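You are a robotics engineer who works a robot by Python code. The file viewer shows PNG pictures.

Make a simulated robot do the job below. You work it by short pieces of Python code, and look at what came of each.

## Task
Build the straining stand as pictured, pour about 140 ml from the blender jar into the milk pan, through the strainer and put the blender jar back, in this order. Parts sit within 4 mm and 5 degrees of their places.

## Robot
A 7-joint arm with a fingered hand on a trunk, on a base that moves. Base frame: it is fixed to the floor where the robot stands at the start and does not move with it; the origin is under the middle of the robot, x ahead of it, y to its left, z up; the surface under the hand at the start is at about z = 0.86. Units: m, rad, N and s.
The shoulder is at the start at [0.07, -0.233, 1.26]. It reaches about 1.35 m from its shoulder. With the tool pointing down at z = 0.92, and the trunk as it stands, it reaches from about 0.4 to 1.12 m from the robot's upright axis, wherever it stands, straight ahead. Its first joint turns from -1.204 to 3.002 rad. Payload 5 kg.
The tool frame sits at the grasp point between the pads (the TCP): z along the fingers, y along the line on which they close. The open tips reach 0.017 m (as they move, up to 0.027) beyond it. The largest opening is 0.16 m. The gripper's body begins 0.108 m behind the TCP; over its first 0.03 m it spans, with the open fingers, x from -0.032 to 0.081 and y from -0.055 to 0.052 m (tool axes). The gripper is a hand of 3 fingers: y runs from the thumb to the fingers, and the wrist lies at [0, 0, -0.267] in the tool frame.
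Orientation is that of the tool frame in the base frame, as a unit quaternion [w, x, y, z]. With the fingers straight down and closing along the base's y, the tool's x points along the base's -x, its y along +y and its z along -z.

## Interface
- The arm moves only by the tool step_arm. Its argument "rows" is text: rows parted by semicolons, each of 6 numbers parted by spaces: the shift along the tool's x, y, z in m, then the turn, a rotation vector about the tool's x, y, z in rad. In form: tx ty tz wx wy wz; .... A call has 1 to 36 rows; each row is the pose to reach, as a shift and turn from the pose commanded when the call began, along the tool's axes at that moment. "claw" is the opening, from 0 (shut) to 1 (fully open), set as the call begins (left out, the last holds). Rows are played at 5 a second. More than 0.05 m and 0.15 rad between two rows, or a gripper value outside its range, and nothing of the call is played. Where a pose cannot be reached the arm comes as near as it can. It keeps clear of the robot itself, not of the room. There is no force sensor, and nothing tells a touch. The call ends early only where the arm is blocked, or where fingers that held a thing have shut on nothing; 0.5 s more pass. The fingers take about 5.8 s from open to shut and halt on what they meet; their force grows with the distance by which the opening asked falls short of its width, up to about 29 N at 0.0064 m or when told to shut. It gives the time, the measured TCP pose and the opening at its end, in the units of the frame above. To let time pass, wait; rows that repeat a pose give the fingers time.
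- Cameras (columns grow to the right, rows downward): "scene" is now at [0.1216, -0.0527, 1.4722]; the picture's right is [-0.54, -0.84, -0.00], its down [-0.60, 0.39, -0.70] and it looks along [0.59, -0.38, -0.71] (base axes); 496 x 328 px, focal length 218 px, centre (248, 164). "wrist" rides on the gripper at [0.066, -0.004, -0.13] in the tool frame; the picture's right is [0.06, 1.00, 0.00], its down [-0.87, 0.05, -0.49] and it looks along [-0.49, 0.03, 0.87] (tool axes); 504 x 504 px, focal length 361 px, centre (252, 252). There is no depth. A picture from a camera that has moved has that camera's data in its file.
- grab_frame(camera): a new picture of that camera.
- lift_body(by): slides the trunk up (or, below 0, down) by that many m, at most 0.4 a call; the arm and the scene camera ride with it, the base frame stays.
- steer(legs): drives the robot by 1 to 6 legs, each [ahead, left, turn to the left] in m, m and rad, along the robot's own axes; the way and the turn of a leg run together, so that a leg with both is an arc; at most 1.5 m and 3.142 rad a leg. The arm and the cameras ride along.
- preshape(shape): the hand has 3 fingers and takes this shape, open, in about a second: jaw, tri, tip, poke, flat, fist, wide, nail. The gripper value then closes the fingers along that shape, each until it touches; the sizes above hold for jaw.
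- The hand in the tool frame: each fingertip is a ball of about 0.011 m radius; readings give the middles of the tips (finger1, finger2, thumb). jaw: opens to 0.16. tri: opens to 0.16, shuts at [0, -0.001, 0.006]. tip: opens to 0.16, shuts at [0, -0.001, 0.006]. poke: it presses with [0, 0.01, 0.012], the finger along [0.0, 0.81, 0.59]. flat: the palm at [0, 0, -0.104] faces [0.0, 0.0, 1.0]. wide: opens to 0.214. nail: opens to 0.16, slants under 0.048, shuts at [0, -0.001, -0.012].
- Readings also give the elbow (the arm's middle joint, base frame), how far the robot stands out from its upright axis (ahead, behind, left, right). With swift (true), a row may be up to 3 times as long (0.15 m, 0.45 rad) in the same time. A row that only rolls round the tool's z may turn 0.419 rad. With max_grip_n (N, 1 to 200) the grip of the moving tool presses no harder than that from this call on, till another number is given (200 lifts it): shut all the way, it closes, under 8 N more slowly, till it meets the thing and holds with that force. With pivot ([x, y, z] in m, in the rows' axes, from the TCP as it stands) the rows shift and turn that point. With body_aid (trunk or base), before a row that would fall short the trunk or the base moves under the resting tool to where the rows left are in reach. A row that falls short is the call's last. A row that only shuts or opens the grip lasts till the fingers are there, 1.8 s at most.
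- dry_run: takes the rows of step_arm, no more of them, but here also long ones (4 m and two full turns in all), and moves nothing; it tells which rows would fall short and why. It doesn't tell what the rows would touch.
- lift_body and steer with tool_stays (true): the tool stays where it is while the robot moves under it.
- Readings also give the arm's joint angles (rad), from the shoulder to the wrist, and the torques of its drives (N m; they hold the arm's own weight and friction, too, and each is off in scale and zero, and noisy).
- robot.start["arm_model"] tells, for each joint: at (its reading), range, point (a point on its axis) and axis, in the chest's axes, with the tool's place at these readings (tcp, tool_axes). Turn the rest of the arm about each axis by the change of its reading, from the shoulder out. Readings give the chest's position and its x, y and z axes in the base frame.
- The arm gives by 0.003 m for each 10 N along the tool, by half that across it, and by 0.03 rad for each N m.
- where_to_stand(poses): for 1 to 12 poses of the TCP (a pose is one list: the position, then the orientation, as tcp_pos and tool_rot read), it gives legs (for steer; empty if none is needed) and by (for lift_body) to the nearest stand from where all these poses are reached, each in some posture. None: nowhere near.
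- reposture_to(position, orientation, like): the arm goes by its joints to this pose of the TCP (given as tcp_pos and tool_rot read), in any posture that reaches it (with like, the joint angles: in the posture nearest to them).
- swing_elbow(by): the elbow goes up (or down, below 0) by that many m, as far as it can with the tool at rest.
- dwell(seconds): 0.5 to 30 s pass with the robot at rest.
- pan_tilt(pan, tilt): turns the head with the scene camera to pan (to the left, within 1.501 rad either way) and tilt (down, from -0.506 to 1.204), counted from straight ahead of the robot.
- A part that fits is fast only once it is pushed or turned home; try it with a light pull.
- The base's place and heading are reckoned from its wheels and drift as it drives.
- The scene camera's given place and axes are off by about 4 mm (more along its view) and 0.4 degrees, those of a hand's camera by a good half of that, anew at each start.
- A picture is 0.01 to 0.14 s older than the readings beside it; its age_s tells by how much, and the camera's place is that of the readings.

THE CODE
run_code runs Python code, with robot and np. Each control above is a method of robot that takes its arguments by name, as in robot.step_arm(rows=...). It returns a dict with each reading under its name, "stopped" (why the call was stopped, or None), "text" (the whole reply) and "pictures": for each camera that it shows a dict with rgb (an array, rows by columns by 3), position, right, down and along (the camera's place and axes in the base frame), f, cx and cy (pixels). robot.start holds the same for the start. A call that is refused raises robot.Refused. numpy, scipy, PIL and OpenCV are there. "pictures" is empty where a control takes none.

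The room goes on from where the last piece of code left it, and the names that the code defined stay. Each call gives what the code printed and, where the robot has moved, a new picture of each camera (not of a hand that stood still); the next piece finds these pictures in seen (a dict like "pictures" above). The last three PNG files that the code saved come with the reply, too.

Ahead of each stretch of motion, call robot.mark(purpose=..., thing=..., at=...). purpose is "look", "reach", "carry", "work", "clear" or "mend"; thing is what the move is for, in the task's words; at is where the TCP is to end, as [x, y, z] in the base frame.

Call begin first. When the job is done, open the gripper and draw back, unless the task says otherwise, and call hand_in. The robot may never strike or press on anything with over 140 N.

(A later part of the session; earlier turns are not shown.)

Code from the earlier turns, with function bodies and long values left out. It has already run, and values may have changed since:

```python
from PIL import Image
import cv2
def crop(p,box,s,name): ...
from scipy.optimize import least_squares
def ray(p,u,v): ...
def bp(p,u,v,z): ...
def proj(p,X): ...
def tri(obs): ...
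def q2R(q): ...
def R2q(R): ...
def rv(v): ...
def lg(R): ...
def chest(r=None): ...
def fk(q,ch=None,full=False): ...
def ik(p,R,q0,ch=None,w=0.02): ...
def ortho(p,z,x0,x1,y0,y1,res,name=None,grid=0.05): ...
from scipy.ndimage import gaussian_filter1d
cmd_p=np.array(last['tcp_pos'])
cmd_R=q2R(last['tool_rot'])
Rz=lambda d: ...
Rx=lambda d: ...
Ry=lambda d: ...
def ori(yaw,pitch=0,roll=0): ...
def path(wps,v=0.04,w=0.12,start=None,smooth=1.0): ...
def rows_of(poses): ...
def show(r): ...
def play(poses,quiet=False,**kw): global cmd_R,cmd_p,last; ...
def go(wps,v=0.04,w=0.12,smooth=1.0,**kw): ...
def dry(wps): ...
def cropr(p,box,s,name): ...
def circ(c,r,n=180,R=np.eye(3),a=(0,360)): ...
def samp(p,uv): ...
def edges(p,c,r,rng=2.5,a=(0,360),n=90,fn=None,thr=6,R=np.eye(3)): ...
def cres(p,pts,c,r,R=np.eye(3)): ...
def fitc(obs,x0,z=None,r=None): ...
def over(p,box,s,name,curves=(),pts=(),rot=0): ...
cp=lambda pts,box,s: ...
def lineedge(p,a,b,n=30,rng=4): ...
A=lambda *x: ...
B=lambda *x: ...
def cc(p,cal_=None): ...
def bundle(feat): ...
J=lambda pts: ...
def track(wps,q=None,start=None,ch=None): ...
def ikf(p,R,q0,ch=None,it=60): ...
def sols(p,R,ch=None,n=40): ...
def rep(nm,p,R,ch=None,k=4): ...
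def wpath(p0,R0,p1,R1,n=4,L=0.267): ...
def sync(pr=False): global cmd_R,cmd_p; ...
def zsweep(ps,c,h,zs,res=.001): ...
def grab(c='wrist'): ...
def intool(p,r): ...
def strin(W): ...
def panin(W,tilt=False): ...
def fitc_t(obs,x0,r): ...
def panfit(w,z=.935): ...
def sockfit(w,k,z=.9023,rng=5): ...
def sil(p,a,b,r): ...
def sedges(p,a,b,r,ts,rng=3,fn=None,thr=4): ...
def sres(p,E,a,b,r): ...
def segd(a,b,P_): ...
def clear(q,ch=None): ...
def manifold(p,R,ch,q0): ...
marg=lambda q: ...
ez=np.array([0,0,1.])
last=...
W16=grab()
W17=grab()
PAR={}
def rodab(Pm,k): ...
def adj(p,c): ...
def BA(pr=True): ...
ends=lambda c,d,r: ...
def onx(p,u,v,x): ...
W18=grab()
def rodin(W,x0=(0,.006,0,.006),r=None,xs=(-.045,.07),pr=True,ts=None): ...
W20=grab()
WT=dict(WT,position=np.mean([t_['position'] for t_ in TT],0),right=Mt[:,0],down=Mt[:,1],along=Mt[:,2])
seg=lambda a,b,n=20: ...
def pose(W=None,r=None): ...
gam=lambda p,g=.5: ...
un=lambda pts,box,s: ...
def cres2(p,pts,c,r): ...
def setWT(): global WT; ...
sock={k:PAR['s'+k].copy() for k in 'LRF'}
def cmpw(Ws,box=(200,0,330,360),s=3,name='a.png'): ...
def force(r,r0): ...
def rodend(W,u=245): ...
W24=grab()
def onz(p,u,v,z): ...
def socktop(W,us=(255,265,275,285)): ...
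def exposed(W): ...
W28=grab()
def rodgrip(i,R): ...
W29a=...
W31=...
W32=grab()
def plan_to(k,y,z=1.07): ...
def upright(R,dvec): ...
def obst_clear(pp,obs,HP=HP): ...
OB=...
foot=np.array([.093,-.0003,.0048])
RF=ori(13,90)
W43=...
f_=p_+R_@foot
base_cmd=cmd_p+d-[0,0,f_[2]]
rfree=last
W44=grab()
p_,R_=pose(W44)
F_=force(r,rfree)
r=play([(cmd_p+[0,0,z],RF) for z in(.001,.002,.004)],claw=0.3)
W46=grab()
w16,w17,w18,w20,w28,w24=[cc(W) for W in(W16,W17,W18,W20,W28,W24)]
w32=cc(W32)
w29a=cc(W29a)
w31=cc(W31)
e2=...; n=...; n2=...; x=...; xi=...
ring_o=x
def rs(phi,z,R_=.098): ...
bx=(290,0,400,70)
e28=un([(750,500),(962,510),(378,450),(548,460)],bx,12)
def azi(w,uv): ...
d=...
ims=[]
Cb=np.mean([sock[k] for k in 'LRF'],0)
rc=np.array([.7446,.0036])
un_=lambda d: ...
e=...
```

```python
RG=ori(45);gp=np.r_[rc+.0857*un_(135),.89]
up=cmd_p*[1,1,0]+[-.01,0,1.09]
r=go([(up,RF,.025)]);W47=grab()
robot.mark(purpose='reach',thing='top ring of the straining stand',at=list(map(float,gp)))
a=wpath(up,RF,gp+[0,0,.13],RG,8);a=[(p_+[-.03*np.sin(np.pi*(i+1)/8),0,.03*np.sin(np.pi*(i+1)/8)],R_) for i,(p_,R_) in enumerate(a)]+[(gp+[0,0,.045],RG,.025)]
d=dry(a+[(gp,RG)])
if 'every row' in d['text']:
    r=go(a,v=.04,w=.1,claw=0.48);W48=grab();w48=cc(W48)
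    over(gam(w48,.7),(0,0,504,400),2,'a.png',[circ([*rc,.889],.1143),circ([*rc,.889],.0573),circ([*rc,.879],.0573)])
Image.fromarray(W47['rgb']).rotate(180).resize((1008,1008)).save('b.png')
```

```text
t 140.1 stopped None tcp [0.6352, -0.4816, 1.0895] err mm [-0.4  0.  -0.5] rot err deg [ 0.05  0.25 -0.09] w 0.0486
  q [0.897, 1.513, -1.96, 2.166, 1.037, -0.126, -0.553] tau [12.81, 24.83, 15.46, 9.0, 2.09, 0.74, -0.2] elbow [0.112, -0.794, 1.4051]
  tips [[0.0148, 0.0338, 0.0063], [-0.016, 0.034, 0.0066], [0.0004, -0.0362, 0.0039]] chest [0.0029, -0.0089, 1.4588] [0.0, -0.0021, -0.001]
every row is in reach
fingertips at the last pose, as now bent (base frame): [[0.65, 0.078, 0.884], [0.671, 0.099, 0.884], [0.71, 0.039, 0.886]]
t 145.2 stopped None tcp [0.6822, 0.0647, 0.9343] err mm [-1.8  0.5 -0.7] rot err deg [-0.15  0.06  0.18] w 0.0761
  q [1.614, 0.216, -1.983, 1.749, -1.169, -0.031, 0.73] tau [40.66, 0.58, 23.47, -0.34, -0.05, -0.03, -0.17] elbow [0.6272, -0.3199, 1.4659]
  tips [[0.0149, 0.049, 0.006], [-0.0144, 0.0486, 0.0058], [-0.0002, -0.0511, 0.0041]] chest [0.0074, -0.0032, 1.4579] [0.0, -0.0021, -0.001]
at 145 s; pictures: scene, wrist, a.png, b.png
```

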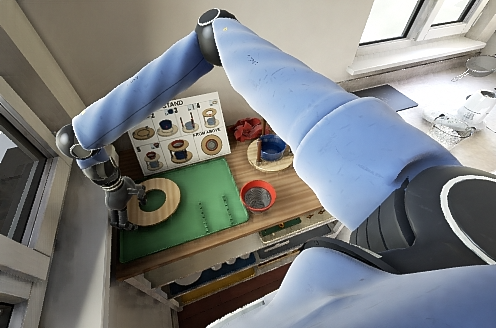

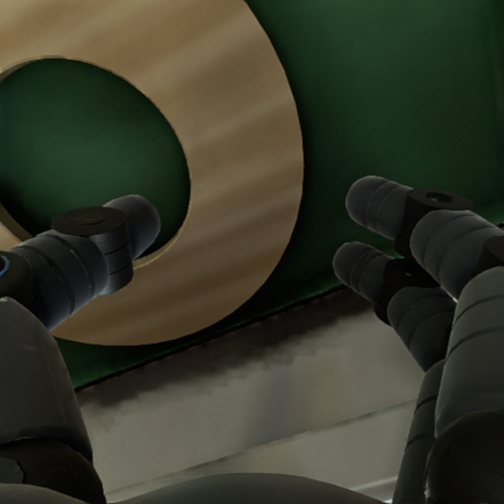

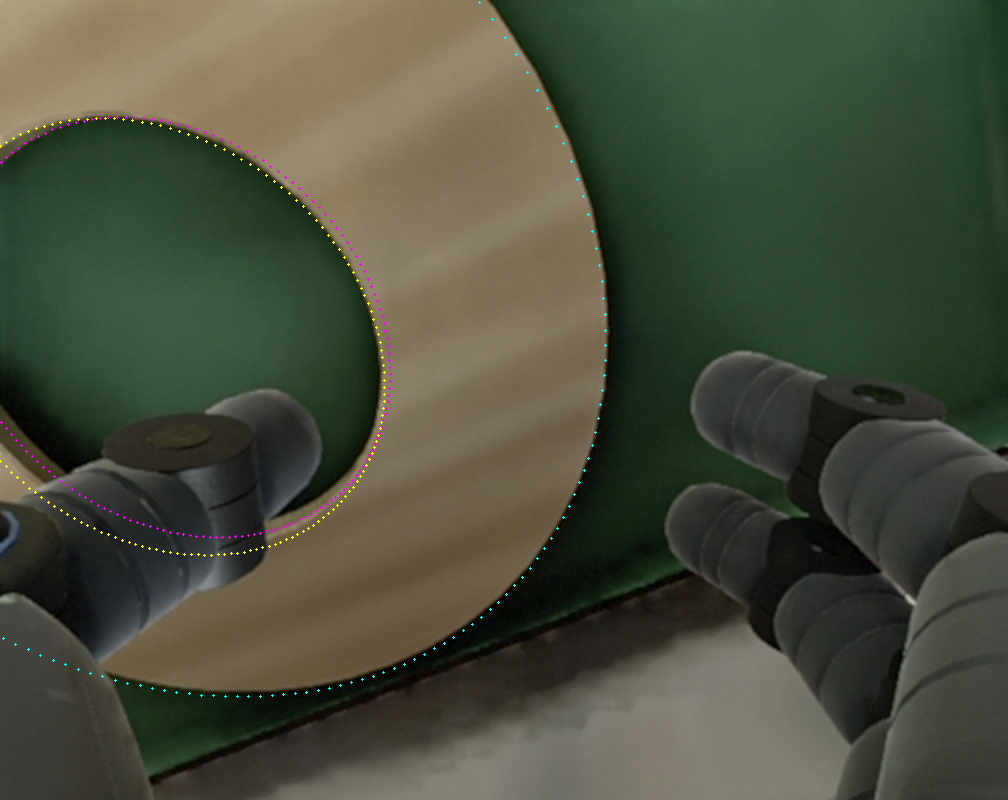

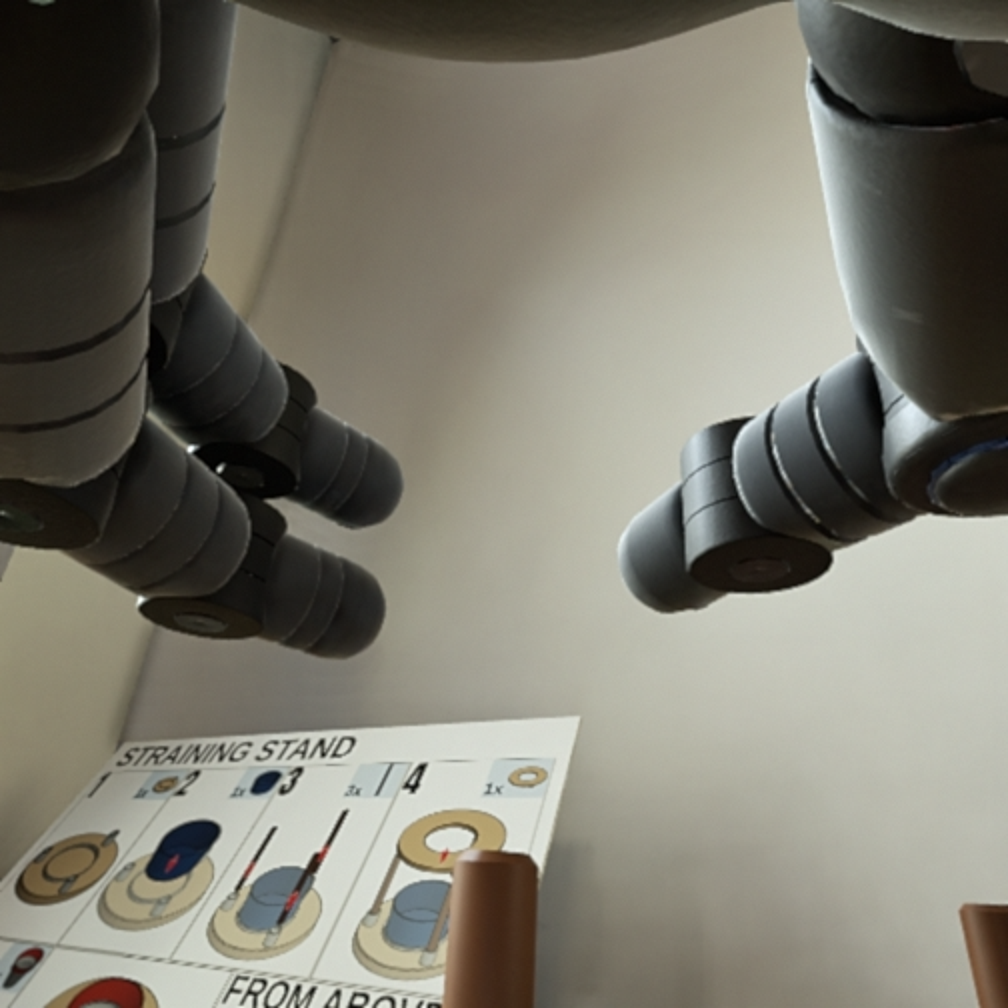

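```python
RO,RI=.1143,.0557
def ringin(W,x0,tilt=True,pr=True,rng0=6,ao=(25,165),ai=(-40,75),fn=(-1,1,0)):
    "ring's top face in the tool frame"
    p=gam(dict(WT,rgb=W['rgb']),.8);x=np.array(x0,float)
    for k in range(3):
        Rr=rv([x[3],x[4],0]);Eo=edges(p,x[:3],RO,(rng0,3,2)[k],a=ao,n=70,fn=fn,thr=1.5,R=Rr);Ei=edges(p,x[:3]+[0,0,.001],RI,(rng0,3,2)[k],a=ai,n=50,fn=None if fn is None else -np.array(fn),thr=1.5,R=Rr)
        def f(y):
            y=y-1;Rr=rv([y[3],y[4],0]);return np.r_[cres(p,Eo,y[:3],RO,Rr),cres(p,Ei,y[:3]+[0,0,.001],RI,Rr),(y[3:]-x0[3:])*(0 if tilt else 3000)]
        s=least_squares(f,x+1,loss='soft_l1',f_scale=.3,x_scale=[1e-3]*3+[1e-2]*2,diff_step=1e-4);x=s.x-1
    if pr:print('ring in tool mm',(x[:3]*1e3).round(1),'tilt deg',np.degrees(x[3:]).round(2),'res',np.median(abs(s.fun)).round(2),len(Eo),len(Ei))
    return x
x=ringin(W48,[0,-.0857,.045,0,0]);x=ringin(W48,[0,-.0857,.045,0,0],False)
p_,R_=pose(W48);c48=p_+R_@x[:3];print(c48)
rcn=(c48[:2]*2+rc)/3;zt=(c48[2]+.889)/2
gp=np.r_[rcn+.0853*un_(135),zt-.0002]
r=go([(gp-.7*(p_-cmd_p),RG,.01)],claw=0.42)
W49=grab();x49=ringin(W49,[0,-.0853,0,0,0],False,ao=(35,70),ai=(0,65));print(pose(W49)[0],gp)
over(gam(dict(WT,rgb=W49['rgb']),.7),(0,0,504,460),2,'a.png',[circ(x49[:3],RO),circ(x49[:3],RI)])
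```

```text
ring in tool mm [  2.7 -86.9  45.3] tilt deg [-0.34 -0.06] res 0.22 60 46
ring in tool mm [  2.7 -86.9  44.8] tilt deg [-0. -0.] res 0.21 60 45
[0.7424 0.0021 0.8897]
t 146.8 stopped None tcp [0.6837, 0.0608, 0.8894] err mm [-0.  -1.3 -0.1] rot err deg [-0.15  0.06  0.18] w 0.0662
  q [1.559, 0.211, -2.009, 1.705, -1.138, -0.073, 0.696] tau [41.23, 0.17, 23.07, 0.8, -0.05, 0.0, -0.23] elbow [0.6254, -0.3164, 1.4358]
  tips [[0.0151, 0.0434, 0.0061], [-0.0153, 0.044, 0.0064], [0.0001, -0.0452, 0.0045]] chest [0.0074, -0.0031, 1.4579] [0.0, -0.0021, -0.001]
ring in tool mm [  1.  -85.4   0. ] tilt deg [-0. -0.] res 0.1 47 50
[0.6839 0.0619 0.889 ] [0.6828 0.0629 0.8891]
at 147 s; pictures: scene, wrist, a.png
```

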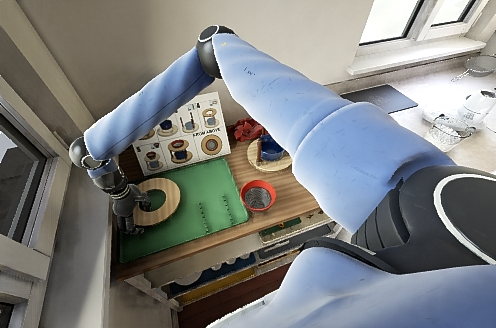

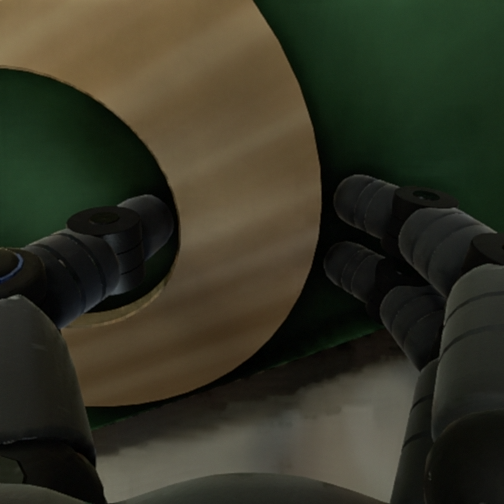

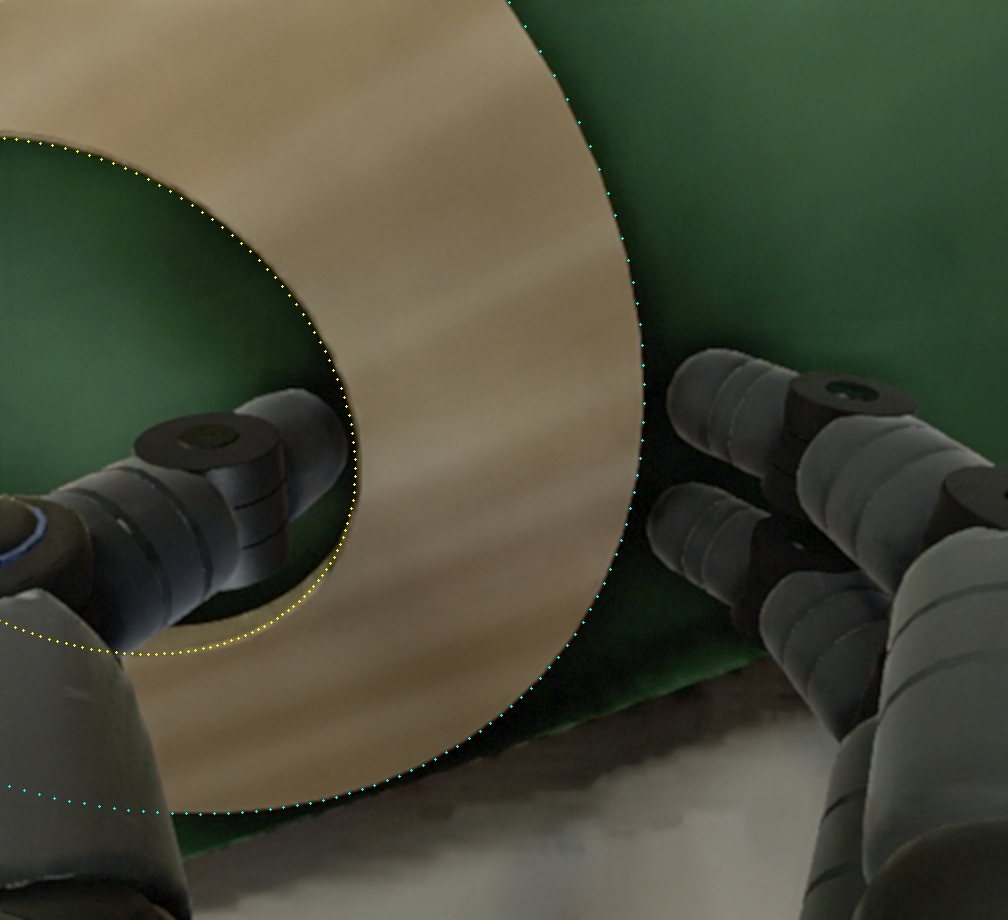

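```python
r49=last;p49,R49=pose(W49)
r=play([(cmd_p,cmd_R)],claw=0.26,max_grip_n=29)
W50=grab();x50=ringin(W50,x49,ao=(35,160),ai=(0,110))
robot.mark(purpose='carry',thing='top ring of the straining stand',at=[*map(float,Cb+.0855*un_(165)),1.042])
if .05<r['gripper_width']<.062:
    r=go([(cmd_p+[0,0,.02],RG,.006)])
    W51=grab();x51=ringin(W51,x50,ao=(35,160),ai=(0,110),rng0=9)
    over(gam(dict(WT,rgb=W51['rgb']),.7),(0,0,504,460),2,'a.png',[circ(x51[:3],RO,R=rv([*x51[3:],0])),circ(x51[:3],RI,R=rv([*x51[3:],0]))])
```

```text
t 147.8 stopped None tcp [0.6836, 0.0608, 0.8889] err mm [-0.1 -1.3 -0.6] rot err deg [-0.04  0.11  0.18] w 0.0511
  q [1.559, 0.211, -2.009, 1.707, -1.136, -0.073, 0.695] tau [41.53, -0.06, 24.6, 0.36, -0.04, 0.02, -0.24] elbow [0.6268, -0.3172, 1.4362]
  tips [[0.0154, 0.0355, 0.0063], [-0.0148, 0.0356, 0.0061], [0.0003, -0.0356, 0.004]] chest [0.0077, -0.0032, 1.4578] [0.0, -0.0021, -0.001]
ring in tool mm [  1.1 -83.   -1.2] tilt deg [-0.16 -0.06] res 0.23 63 46
t 149.4 stopped None tcp [0.6835, 0.062, 0.91] err mm [-0.2 -0.1  0.5] rot err deg [0.38 0.28 0.03] w 0.051
  q [1.578, 0.22, -1.99, 1.728, -1.155, -0.056, 0.707] tau [41.51, -0.8, 24.3, -0.43, -0.2, -0.01, -0.25] elbow [0.627, -0.3229, 1.4479]
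  tips [[0.0154, 0.0355, 0.0063], [-0.0148, 0.0356, 0.0061], [0.0003, -0.0356, 0.004]] chest [0.0077, -0.0032, 1.4579] [0.0, -0.0021, -0.001]
ring in tool mm [  1.  -83.    0.2] tilt deg [-0.76 -0.12] res 0.27 63 46
at 149 s; pictures: scene, wrist, a.png
```

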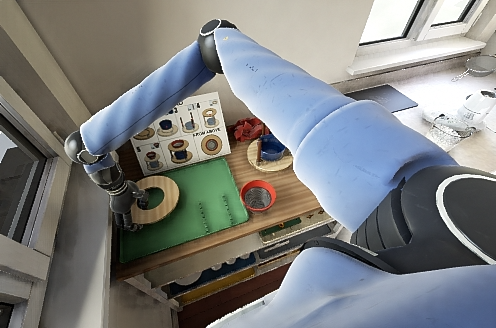

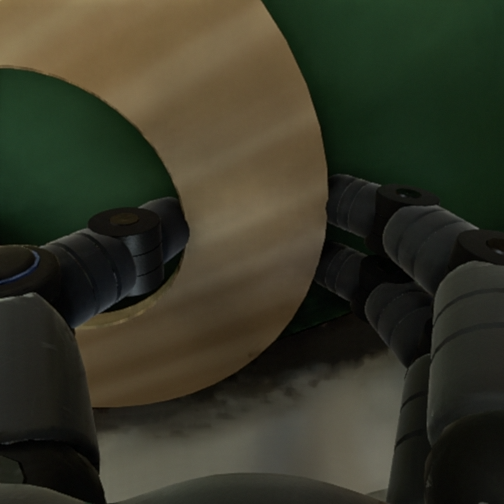

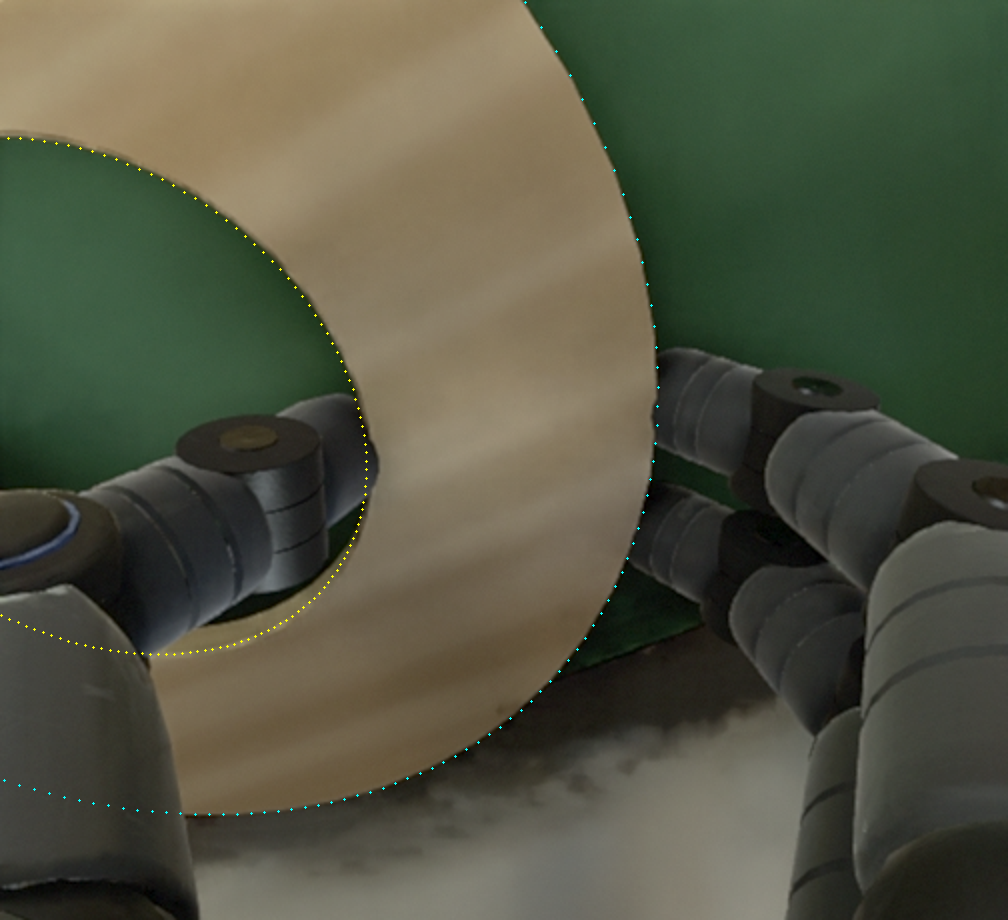

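```python
def ring_target(x,ztop,c=None,turn=30.0):
    c=Cb if c is None else c
    yaw0=np.degrees(np.arctan2(-R49[1,0],-R49[0,0]))
    R=ori(yaw0+turn)@rv([x[3],x[4],0]).T
    return np.r_[c,ztop]-R@x[:3],R
w47=cc(W47)
for k,uv in(('L',(504-495/2,504-852/2)),('F',(504-996/2,504-904/2))):
    d=ray(w47,*uv);t_=(sock[k]-w47['position'][:2])@d[:2]/(d[:2]@d[:2]);print(k,w47['position']+t_*d,sock[k])
tp,RT=ring_target(x51,1.075)
a=[([cmd_p[0]-.01,cmd_p[1]-.02,.99],RG,.02),([.62,-.2,1.085],ori(58),.03),(tp+[0,.05,.012],RT,.028),(tp,RT,.015)]
d=dry(a+[(tp-[0,0,.04],RT)])
if 'every row' in d['text']:
    r=go(a,w=.05,smooth=1.5)
    W52=grab();S52=grab('scene');x52=ringin(W52,x51,ao=(35,160),ai=(0,110),rng0=5,fn=None)
    over(gam(dict(WT,rgb=W52['rgb']),.7),(0,0,504,460),2,'a.png',[circ(x52[:3],RO,R=rv([*x52[3:],0])),circ(x52[:3],RI,R=rv([*x52[3:],0]))])
    crop(S52,(225,85,325,185),10,'b.png')
```

```text
L [ 0.6512 -0.4787  1.0334] [ 0.6514 -0.4792]
F [ 0.7717 -0.5998  1.034 ] [ 0.7721 -0.5985]
every row is in reach
fingertips at the last pose, as now bent (base frame): [[0.559, -0.557, 1.028], [0.566, -0.528, 1.028], [0.632, -0.56, 1.031]]
t 155.8 stopped None tcp [0.5986, -0.5522, 1.0744] err mm [ 1.2 -1.1  0.3] rot err deg [-0.04 -0.15 -0.26] w 0.051
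  q [2.009, 1.312, -2.142, 2.014, -1.389, 0.014, -0.634] tau [24.32, -17.71, 25.86, -1.34, -0.06, -0.2, -0.18] elbow [0.2382, -0.767, 1.5157]
  tips [[0.0154, 0.0355, 0.0063], [-0.0148, 0.0356, 0.0061], [0.0003, -0.0356, 0.004]] chest [0.0041, -0.0087, 1.4592] [0.0, -0.0021, -0.001]
ring in tool mm [  0.9 -83.2   0.9] tilt deg [-0.53 -0.35] res 0.2 63 50
at 156 s; pictures: scene, wrist, a.png, b.png
```

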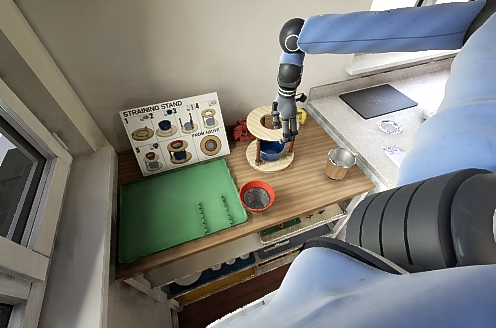

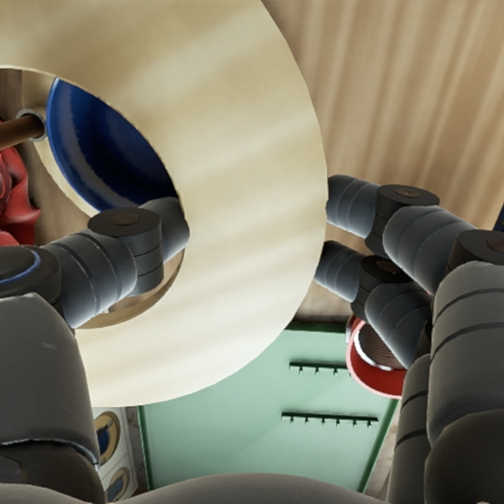

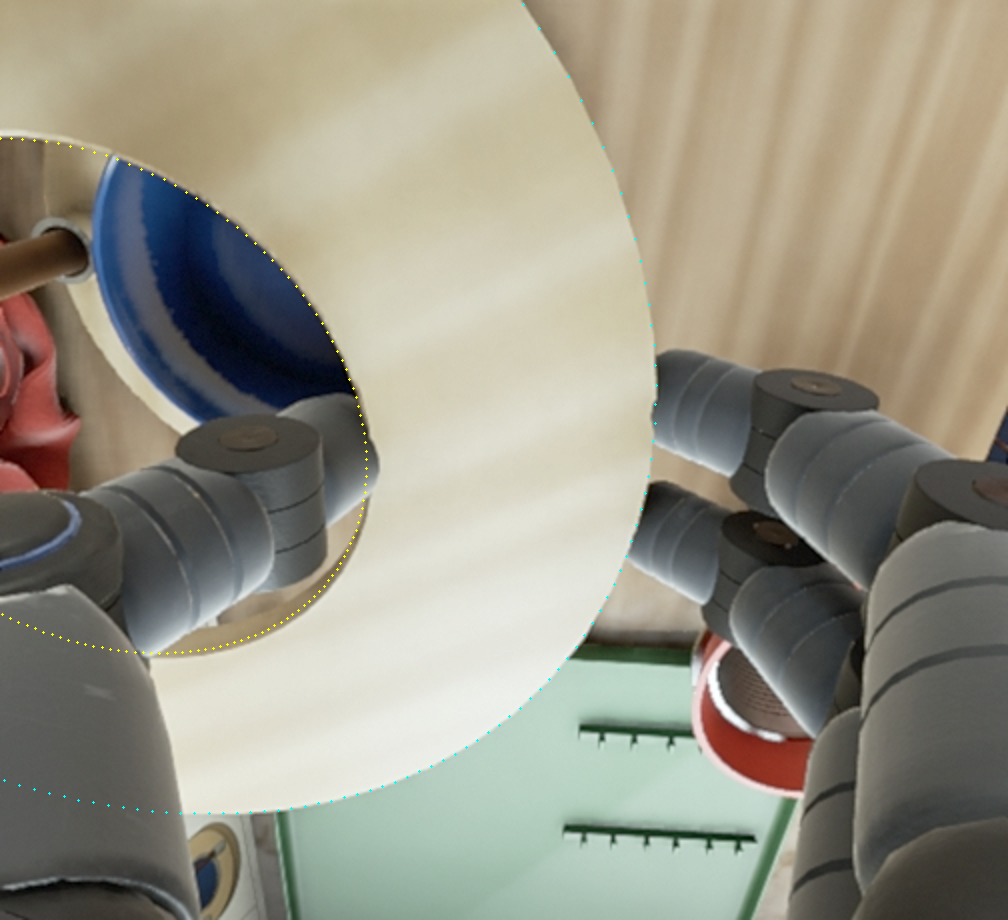

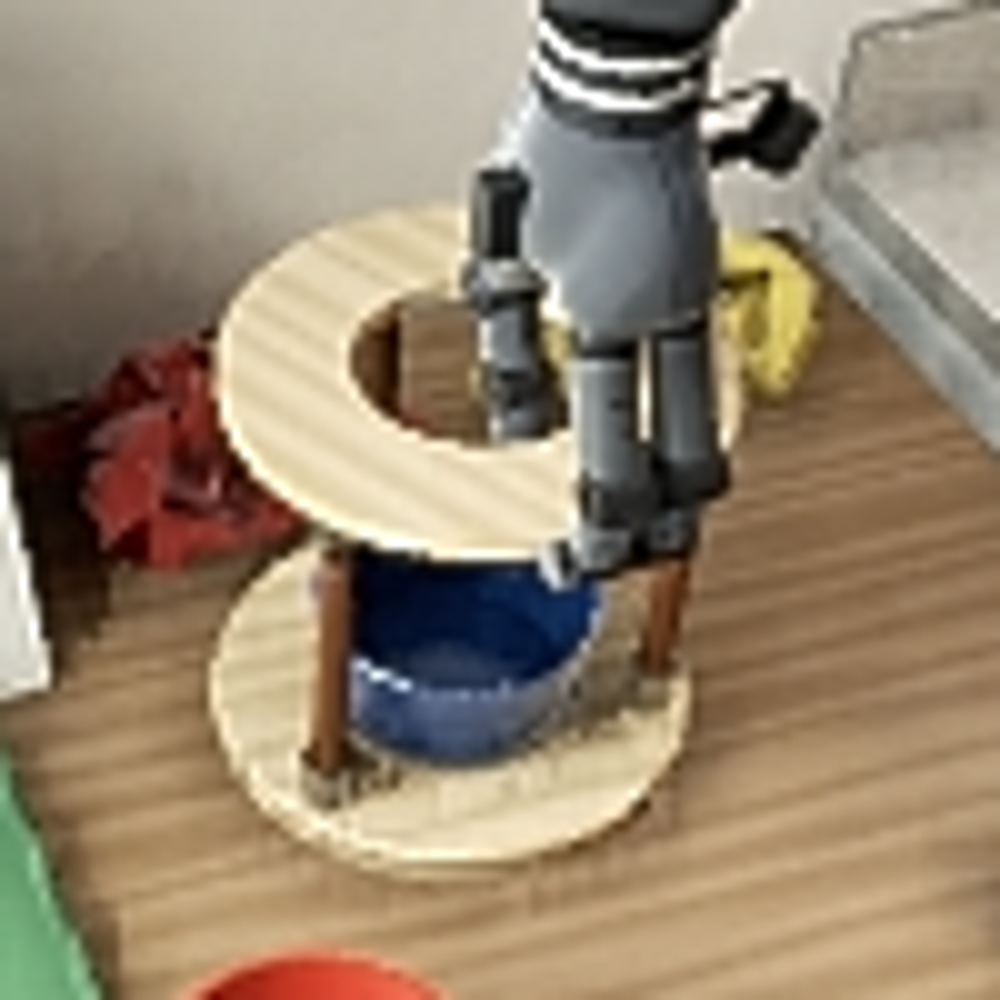

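```python
w52=cc(W52);p_,R_=pose(W52);xr=(x51+x52)/2
Mw=np.stack([w52['right'],w52['down'],w52['along']],1)@np.stack([WT['right'],WT['down'],WT['along']],1).T
print('ring centre',p_+R_@xr[:3],'by camera',w52['position']+Mw@(xr[:3]-WT['position']),'Cb',Cb,'normal',R_@rv([*xr[3:],0])@ez)
over(gam(w52,.7),(0,60,130,230),7,'a.png',[circ([*sock['F'],.9062],.013,30),circ([*PAR['pan'][:2],.938],.0693,120),circ([*Cb,.882],.118,200)]+[np.linspace(*s_,30) for s_ in sil(w52,[*sock['F'],.906],[*sock['F'],1.03],.0079)])
def grain(W,x):
    p=dict(WT,rgb=W['rgb']);Rr=rv([*x[3:],0]);g_=np.arange(-.12,.12,.0005);X,Y=np.meshgrid(g_,g_);Pw=np.stack([X,Y,0*X],-1)@Rr.T+x[:3]
    I=np.log(samp(p,proj(p,Pw)).sum(-1)+1);rr=np.hypot(X,Y);m=((rr>.063)&(rr<.108)&(Y>.03)&(X<.07)).astype(float)
    G=lambda a,s:cv2.GaussianBlur(a,(0,0),s);H=(G(I*m,2)/(G(m,2)+1e-9)-G(I*m,14)/(G(m,14)+1e-9))*m
    angs=np.arange(0,180,.25);sc=[]
    for a_ in angs:
        t_=((X*np.cos(np.radians(a_))+Y*np.sin(np.radians(a_)))[m>0]+.2)/.0005;h=np.bincount(t_.astype(int),H[m>0],800);n=np.bincount(t_.astype(int),None,800)
        h=gaussian_filter1d(h,2);n=gaussian_filter1d(n.astype(float),2);sc.append((h*h/(n+20)).sum())
    return angs[np.argmax(sc)],H
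g1,H1=grain(W49,x49);g2_,H2=grain(W52,x52);g3,H3=grain(W51,x51);print(g1,g3,g2_)
Image.fromarray(np.clip(128+np.hstack([H1/H1.std(),H3/H3.std(),H2/H2.std()])*20,0,255).astype('u1')).save('b.png')
```

```text
ring centre [ 0.6784 -0.574   1.0756] by camera [ 0.6781 -0.5732  1.076 ] Cb [ 0.6773 -0.5734] normal [ 0.0045  0.0004 -1.    ]
152.25 151.5 152.25
at 156 s; pictures: a.png, b.png
```

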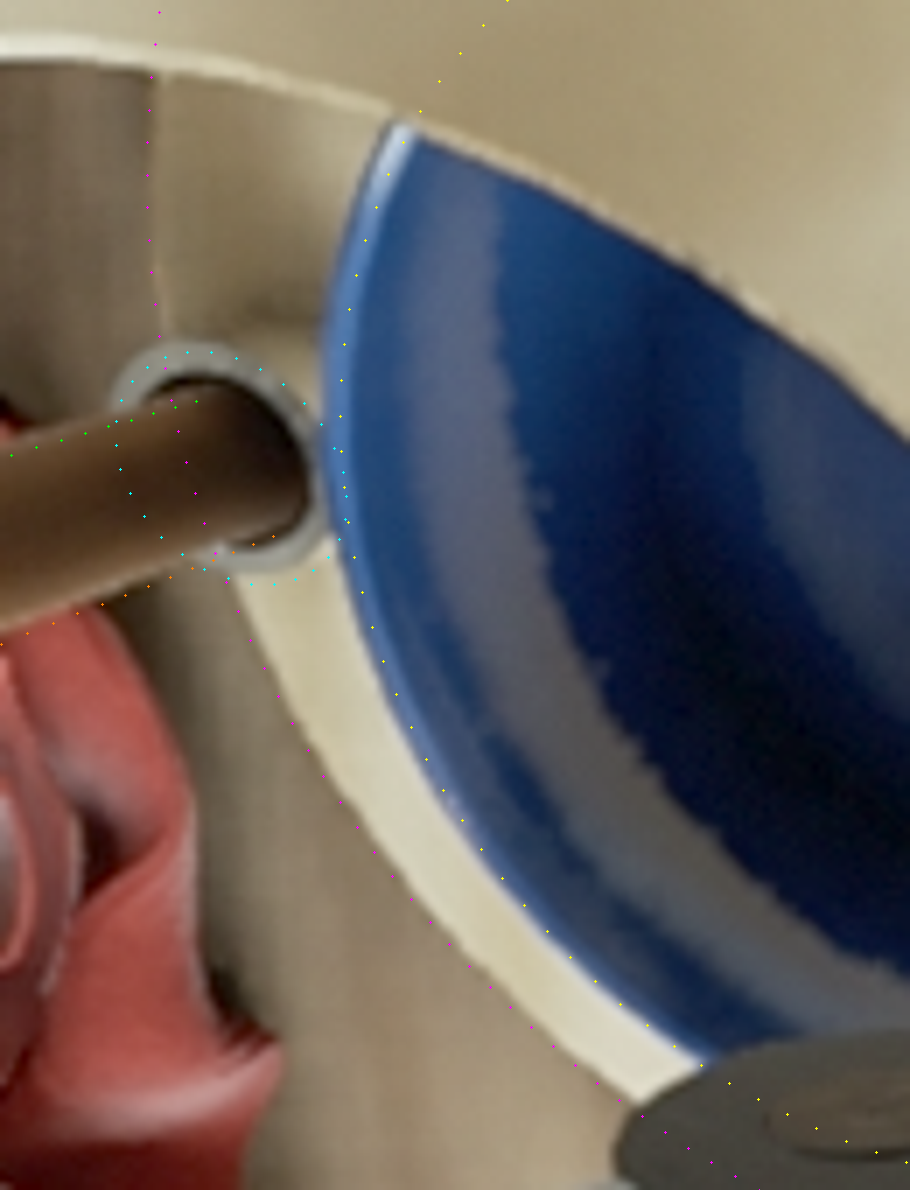

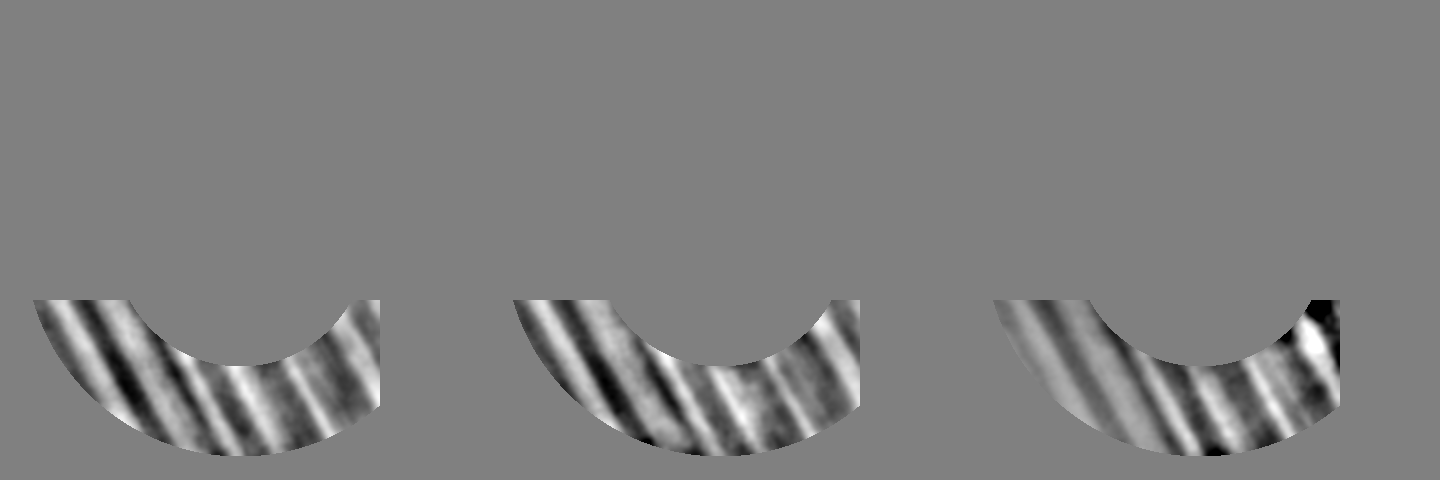

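```python
cen=cmd_p+cmd_R@xr[:3];RT=Rz(.3)@cmd_R;zc=(p_+R_@xr[:3])[2]
base_cmd=cen+[-.0007,-.0009,0]-RT@xr[:3]-[0,0,zc];rfree=last
robot.mark(purpose='work',thing='top ring onto the three rods',at=list(map(float,base_cmd+[0,0,1.042])))
r=go([(base_cmd+[0,0,1.059],RT,.005),(base_cmd+[0,0,1.049],RT,.0025)])
W53=grab();x53=ringin(W53,x52,ao=(35,160),ai=(0,110),rng0=7,fn=None);p_,R_=pose(W53);print(p_+R_@x53[:3],R_@rv([*x53[3:],0])@ez,force(r,rfree))
crop(grab('scene'),(225,85,325,185),10,'b.png')
```

```text
t 158.0 stopped None tcp [0.5974, -0.552, 1.048] err mm [0.8 0.5 0.5] rot err deg [0.07 0.08 0.01] w 0.0507
  q [1.963, 1.311, -2.149, 2.002, -1.346, -0.01, -0.653] tau [24.36, -15.77, 25.61, -0.94, -0.02, -0.13, -0.29] elbow [0.2383, -0.7679, 1.5054]
  tips [[0.0149, 0.0351, 0.0056], [-0.0153, 0.0364, 0.005], [0.0003, -0.0356, 0.004]] chest [0.0043, -0.0086, 1.4592] [0.0, -0.0021, -0.001]
ring in tool mm [  1.  -83.6   1.5] tilt deg [-0.94 -0.93] res 0.2 63 50
[ 0.6779 -0.5737  1.0475] [-0.0005  0.0149 -0.9999] [ 0.1 -0.2  0.6]
at 158 s; pictures: scene, wrist, b.png
```

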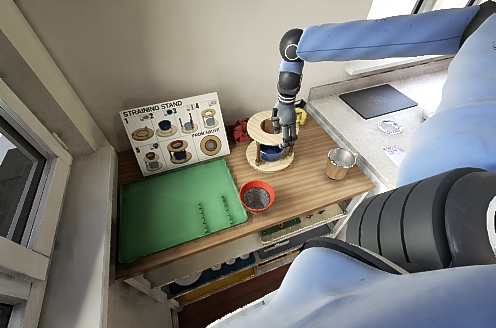

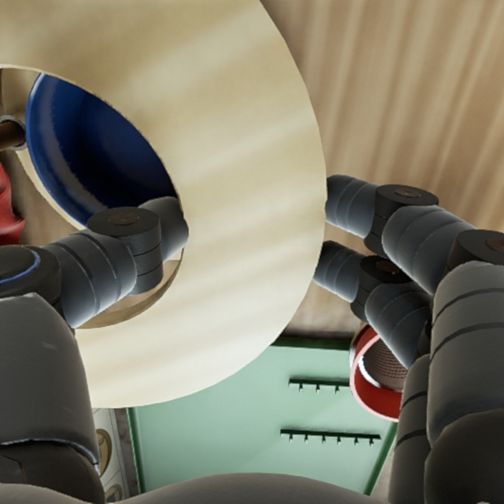

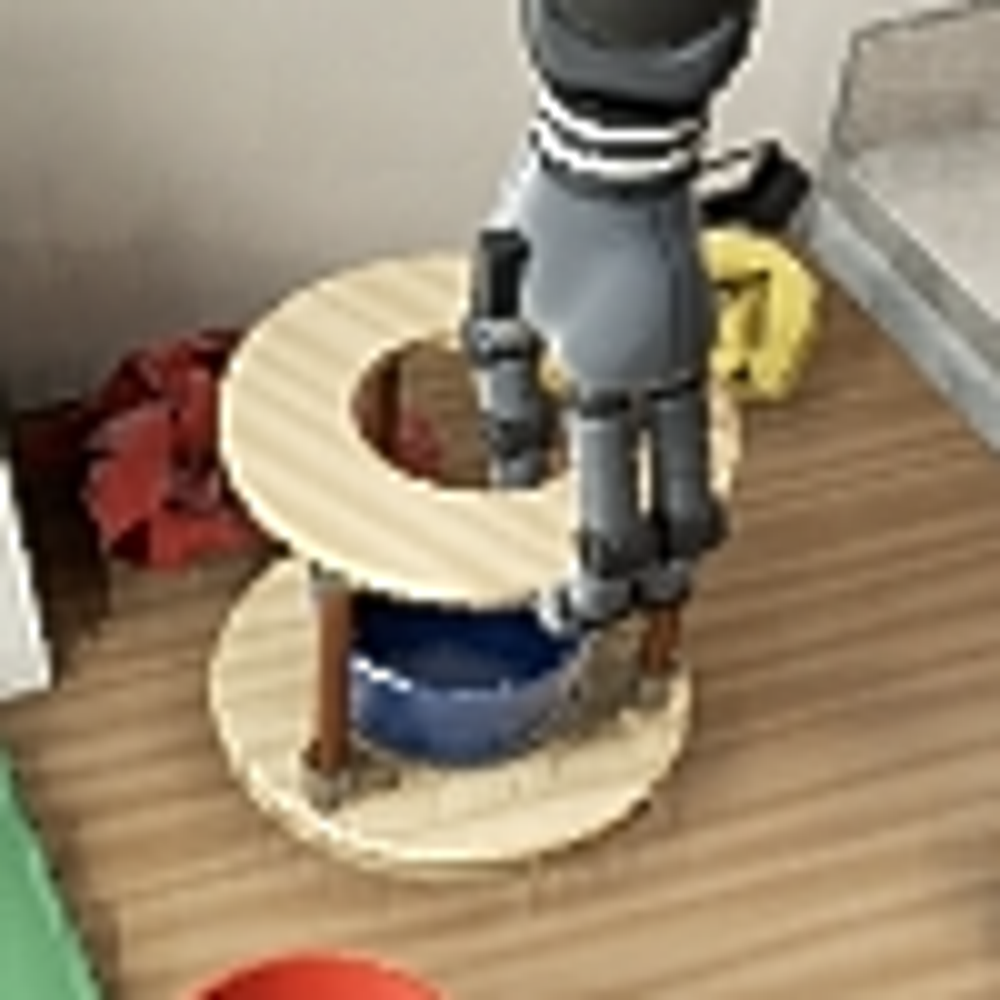

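```python
r=go([(base_cmd+[0,0,1.038],RT,.0028)])
W54=grab();x54=ringin(W54,x53,ao=(35,160),ai=(0,110),rng0=7,fn=None);p_,R_=pose(W54);print(p_+R_@x54[:3],R_@rv([*x54[3:],0])@ez,force(r,rfree))
crop(grab('scene'),(225,85,325,185),10,'b.png')
```

```text
t 159.7 stopped None tcp [0.5983, -0.5516, 1.0396] err mm [1.7 0.9 3.1] rot err deg [-0.13 -0.22 -0.08] w 0.0507
  q [1.946, 1.309, -2.15, 2.0, -1.328, -0.023, -0.653] tau [22.92, -13.95, 23.08, -0.35, -0.07, -0.12, -0.21] elbow [0.2447, -0.7672, 1.5067]
  tips [[0.0149, 0.0351, 0.0056], [-0.0149, 0.036, 0.0048], [0.0003, -0.0356, 0.004]] chest [0.0039, -0.0082, 1.4592] [0.0, -0.0021, -0.001]
ring in tool mm [  1.1 -83.6   0.8] tilt deg [-0.65 -0.48] res 0.19 63 49
[ 0.6784 -0.5731  1.0396] [ 0.0065  0.0032 -1.    ] [ 0.3 -0.2  4.8]
at 160 s; pictures: scene, wrist, b.png
```

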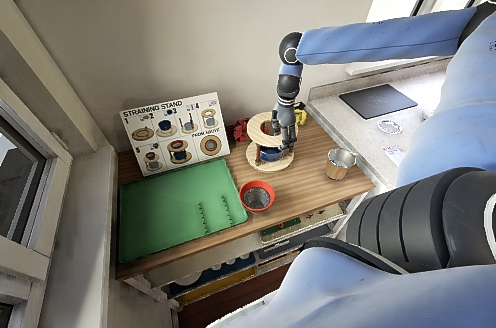

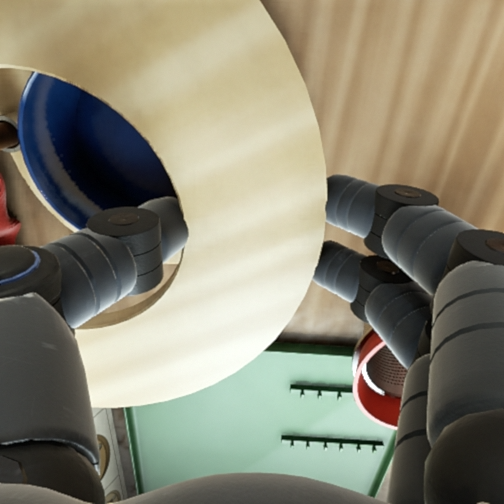

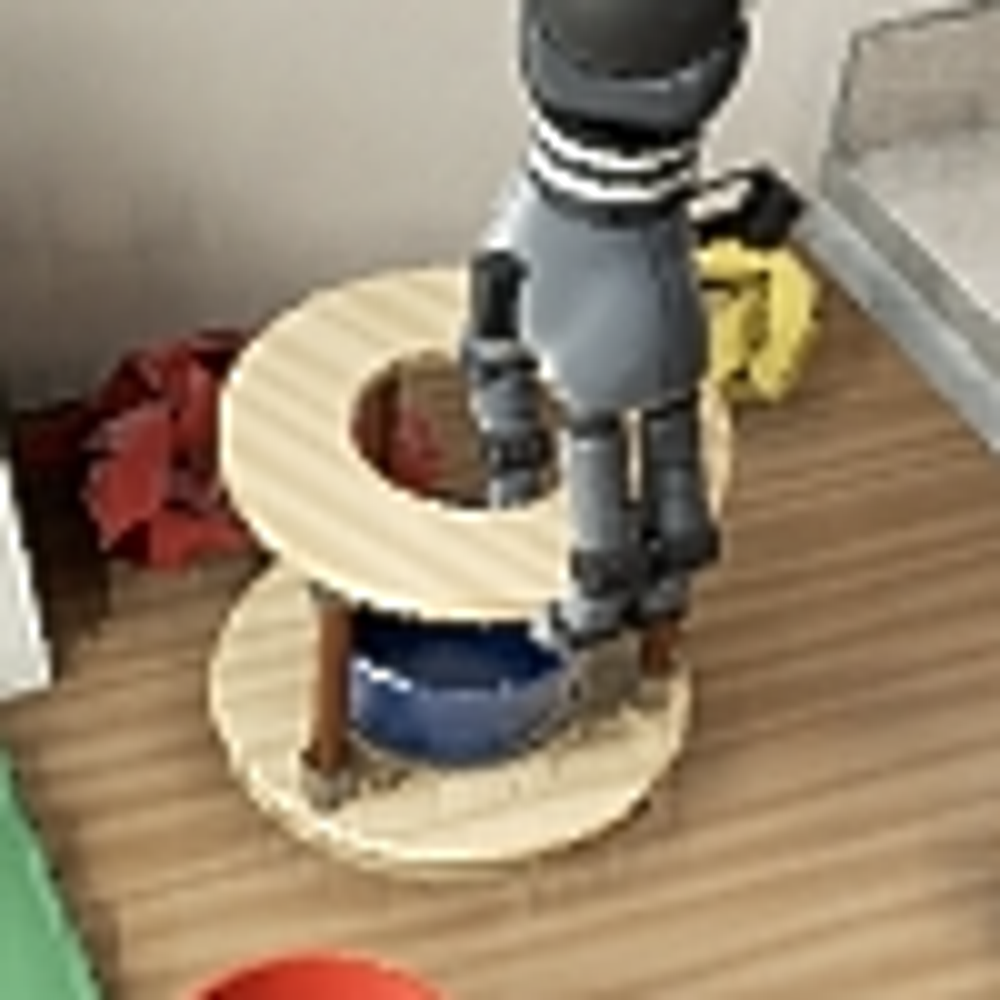

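```python
robot.mark(purpose='clear',thing='top ring of the straining stand',at=list(map(float,base_cmd+[0,0,1.09])))
r=play([(base_cmd+[0,0,z],RT) for z in(1.039,1.040,1.0405)],claw=0.46)
r=go([(base_cmd+[0,0,1.09],RT,.02)])
W55=grab();x55=ringin(W55,[.001,-.0845,.05,-.012,-.003],ao=(25,160),ai=(-40,110),rng0=9,fn=None);p_,R_=pose(W55);ring_c=p_+R_@x55[:3];print(ring_c,R_@rv([*x55[3:],0])@ez)
over(gam(dict(WT,rgb=W55['rgb']),.7),(0,0,504,460),2,'a.png',[circ(x55[:3],RO,R=rv([*x55[3:],0])),circ(x55[:3],RI,R=rv([*x55[3:],0]))])
```

```text
t 160.8 stopped None tcp [0.5964, -0.5521, 1.0395] err mm [-0.2  0.4  0.5] rot err deg [ 0.03 -0.24 -0.08] w 0.0724
  q [1.944, 1.311, -2.149, 2.0, -1.33, -0.023, -0.654] tau [23.59, -14.82, 23.8, -0.89, -0.04, -0.02, -0.28] elbow [0.2418, -0.7667, 1.5051]
  tips [[0.0145, 0.0468, 0.0056], [-0.0148, 0.0466, 0.006], [-0.0001, -0.0482, 0.005]] chest [0.004, -0.0083, 1.4592] [0.0, -0.0021, -0.001]
t 162.1 stopped None tcp [0.5972, -0.5517, 1.0888] err mm [0.6 0.8 0.3] rot err deg [ 0.03 -0.24 -0.08] w 0.0725
  q [2.025, 1.319, -2.124, 2.021, -1.415, 0.03, -0.641] tau [23.0, -17.86, 23.81, -1.6, -0.14, 0.05, -0.18] elbow [0.2329, -0.7704, 1.5185]
  tips [[0.0145, 0.0468, 0.0056], [-0.0157, 0.0463, 0.0067], [-0.0001, -0.0482, 0.005]] chest [0.0048, -0.0083, 1.4594] [0.0, -0.0021, -0.001]
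ring in tool mm [  0.6 -83.8  53.9] tilt deg [-3.  -0.5] res 0.3 60 50
[ 0.679  -0.5732  1.037 ] [-0.0325  0.015  -0.9994]
at 162 s; pictures: scene, wrist, a.png
```

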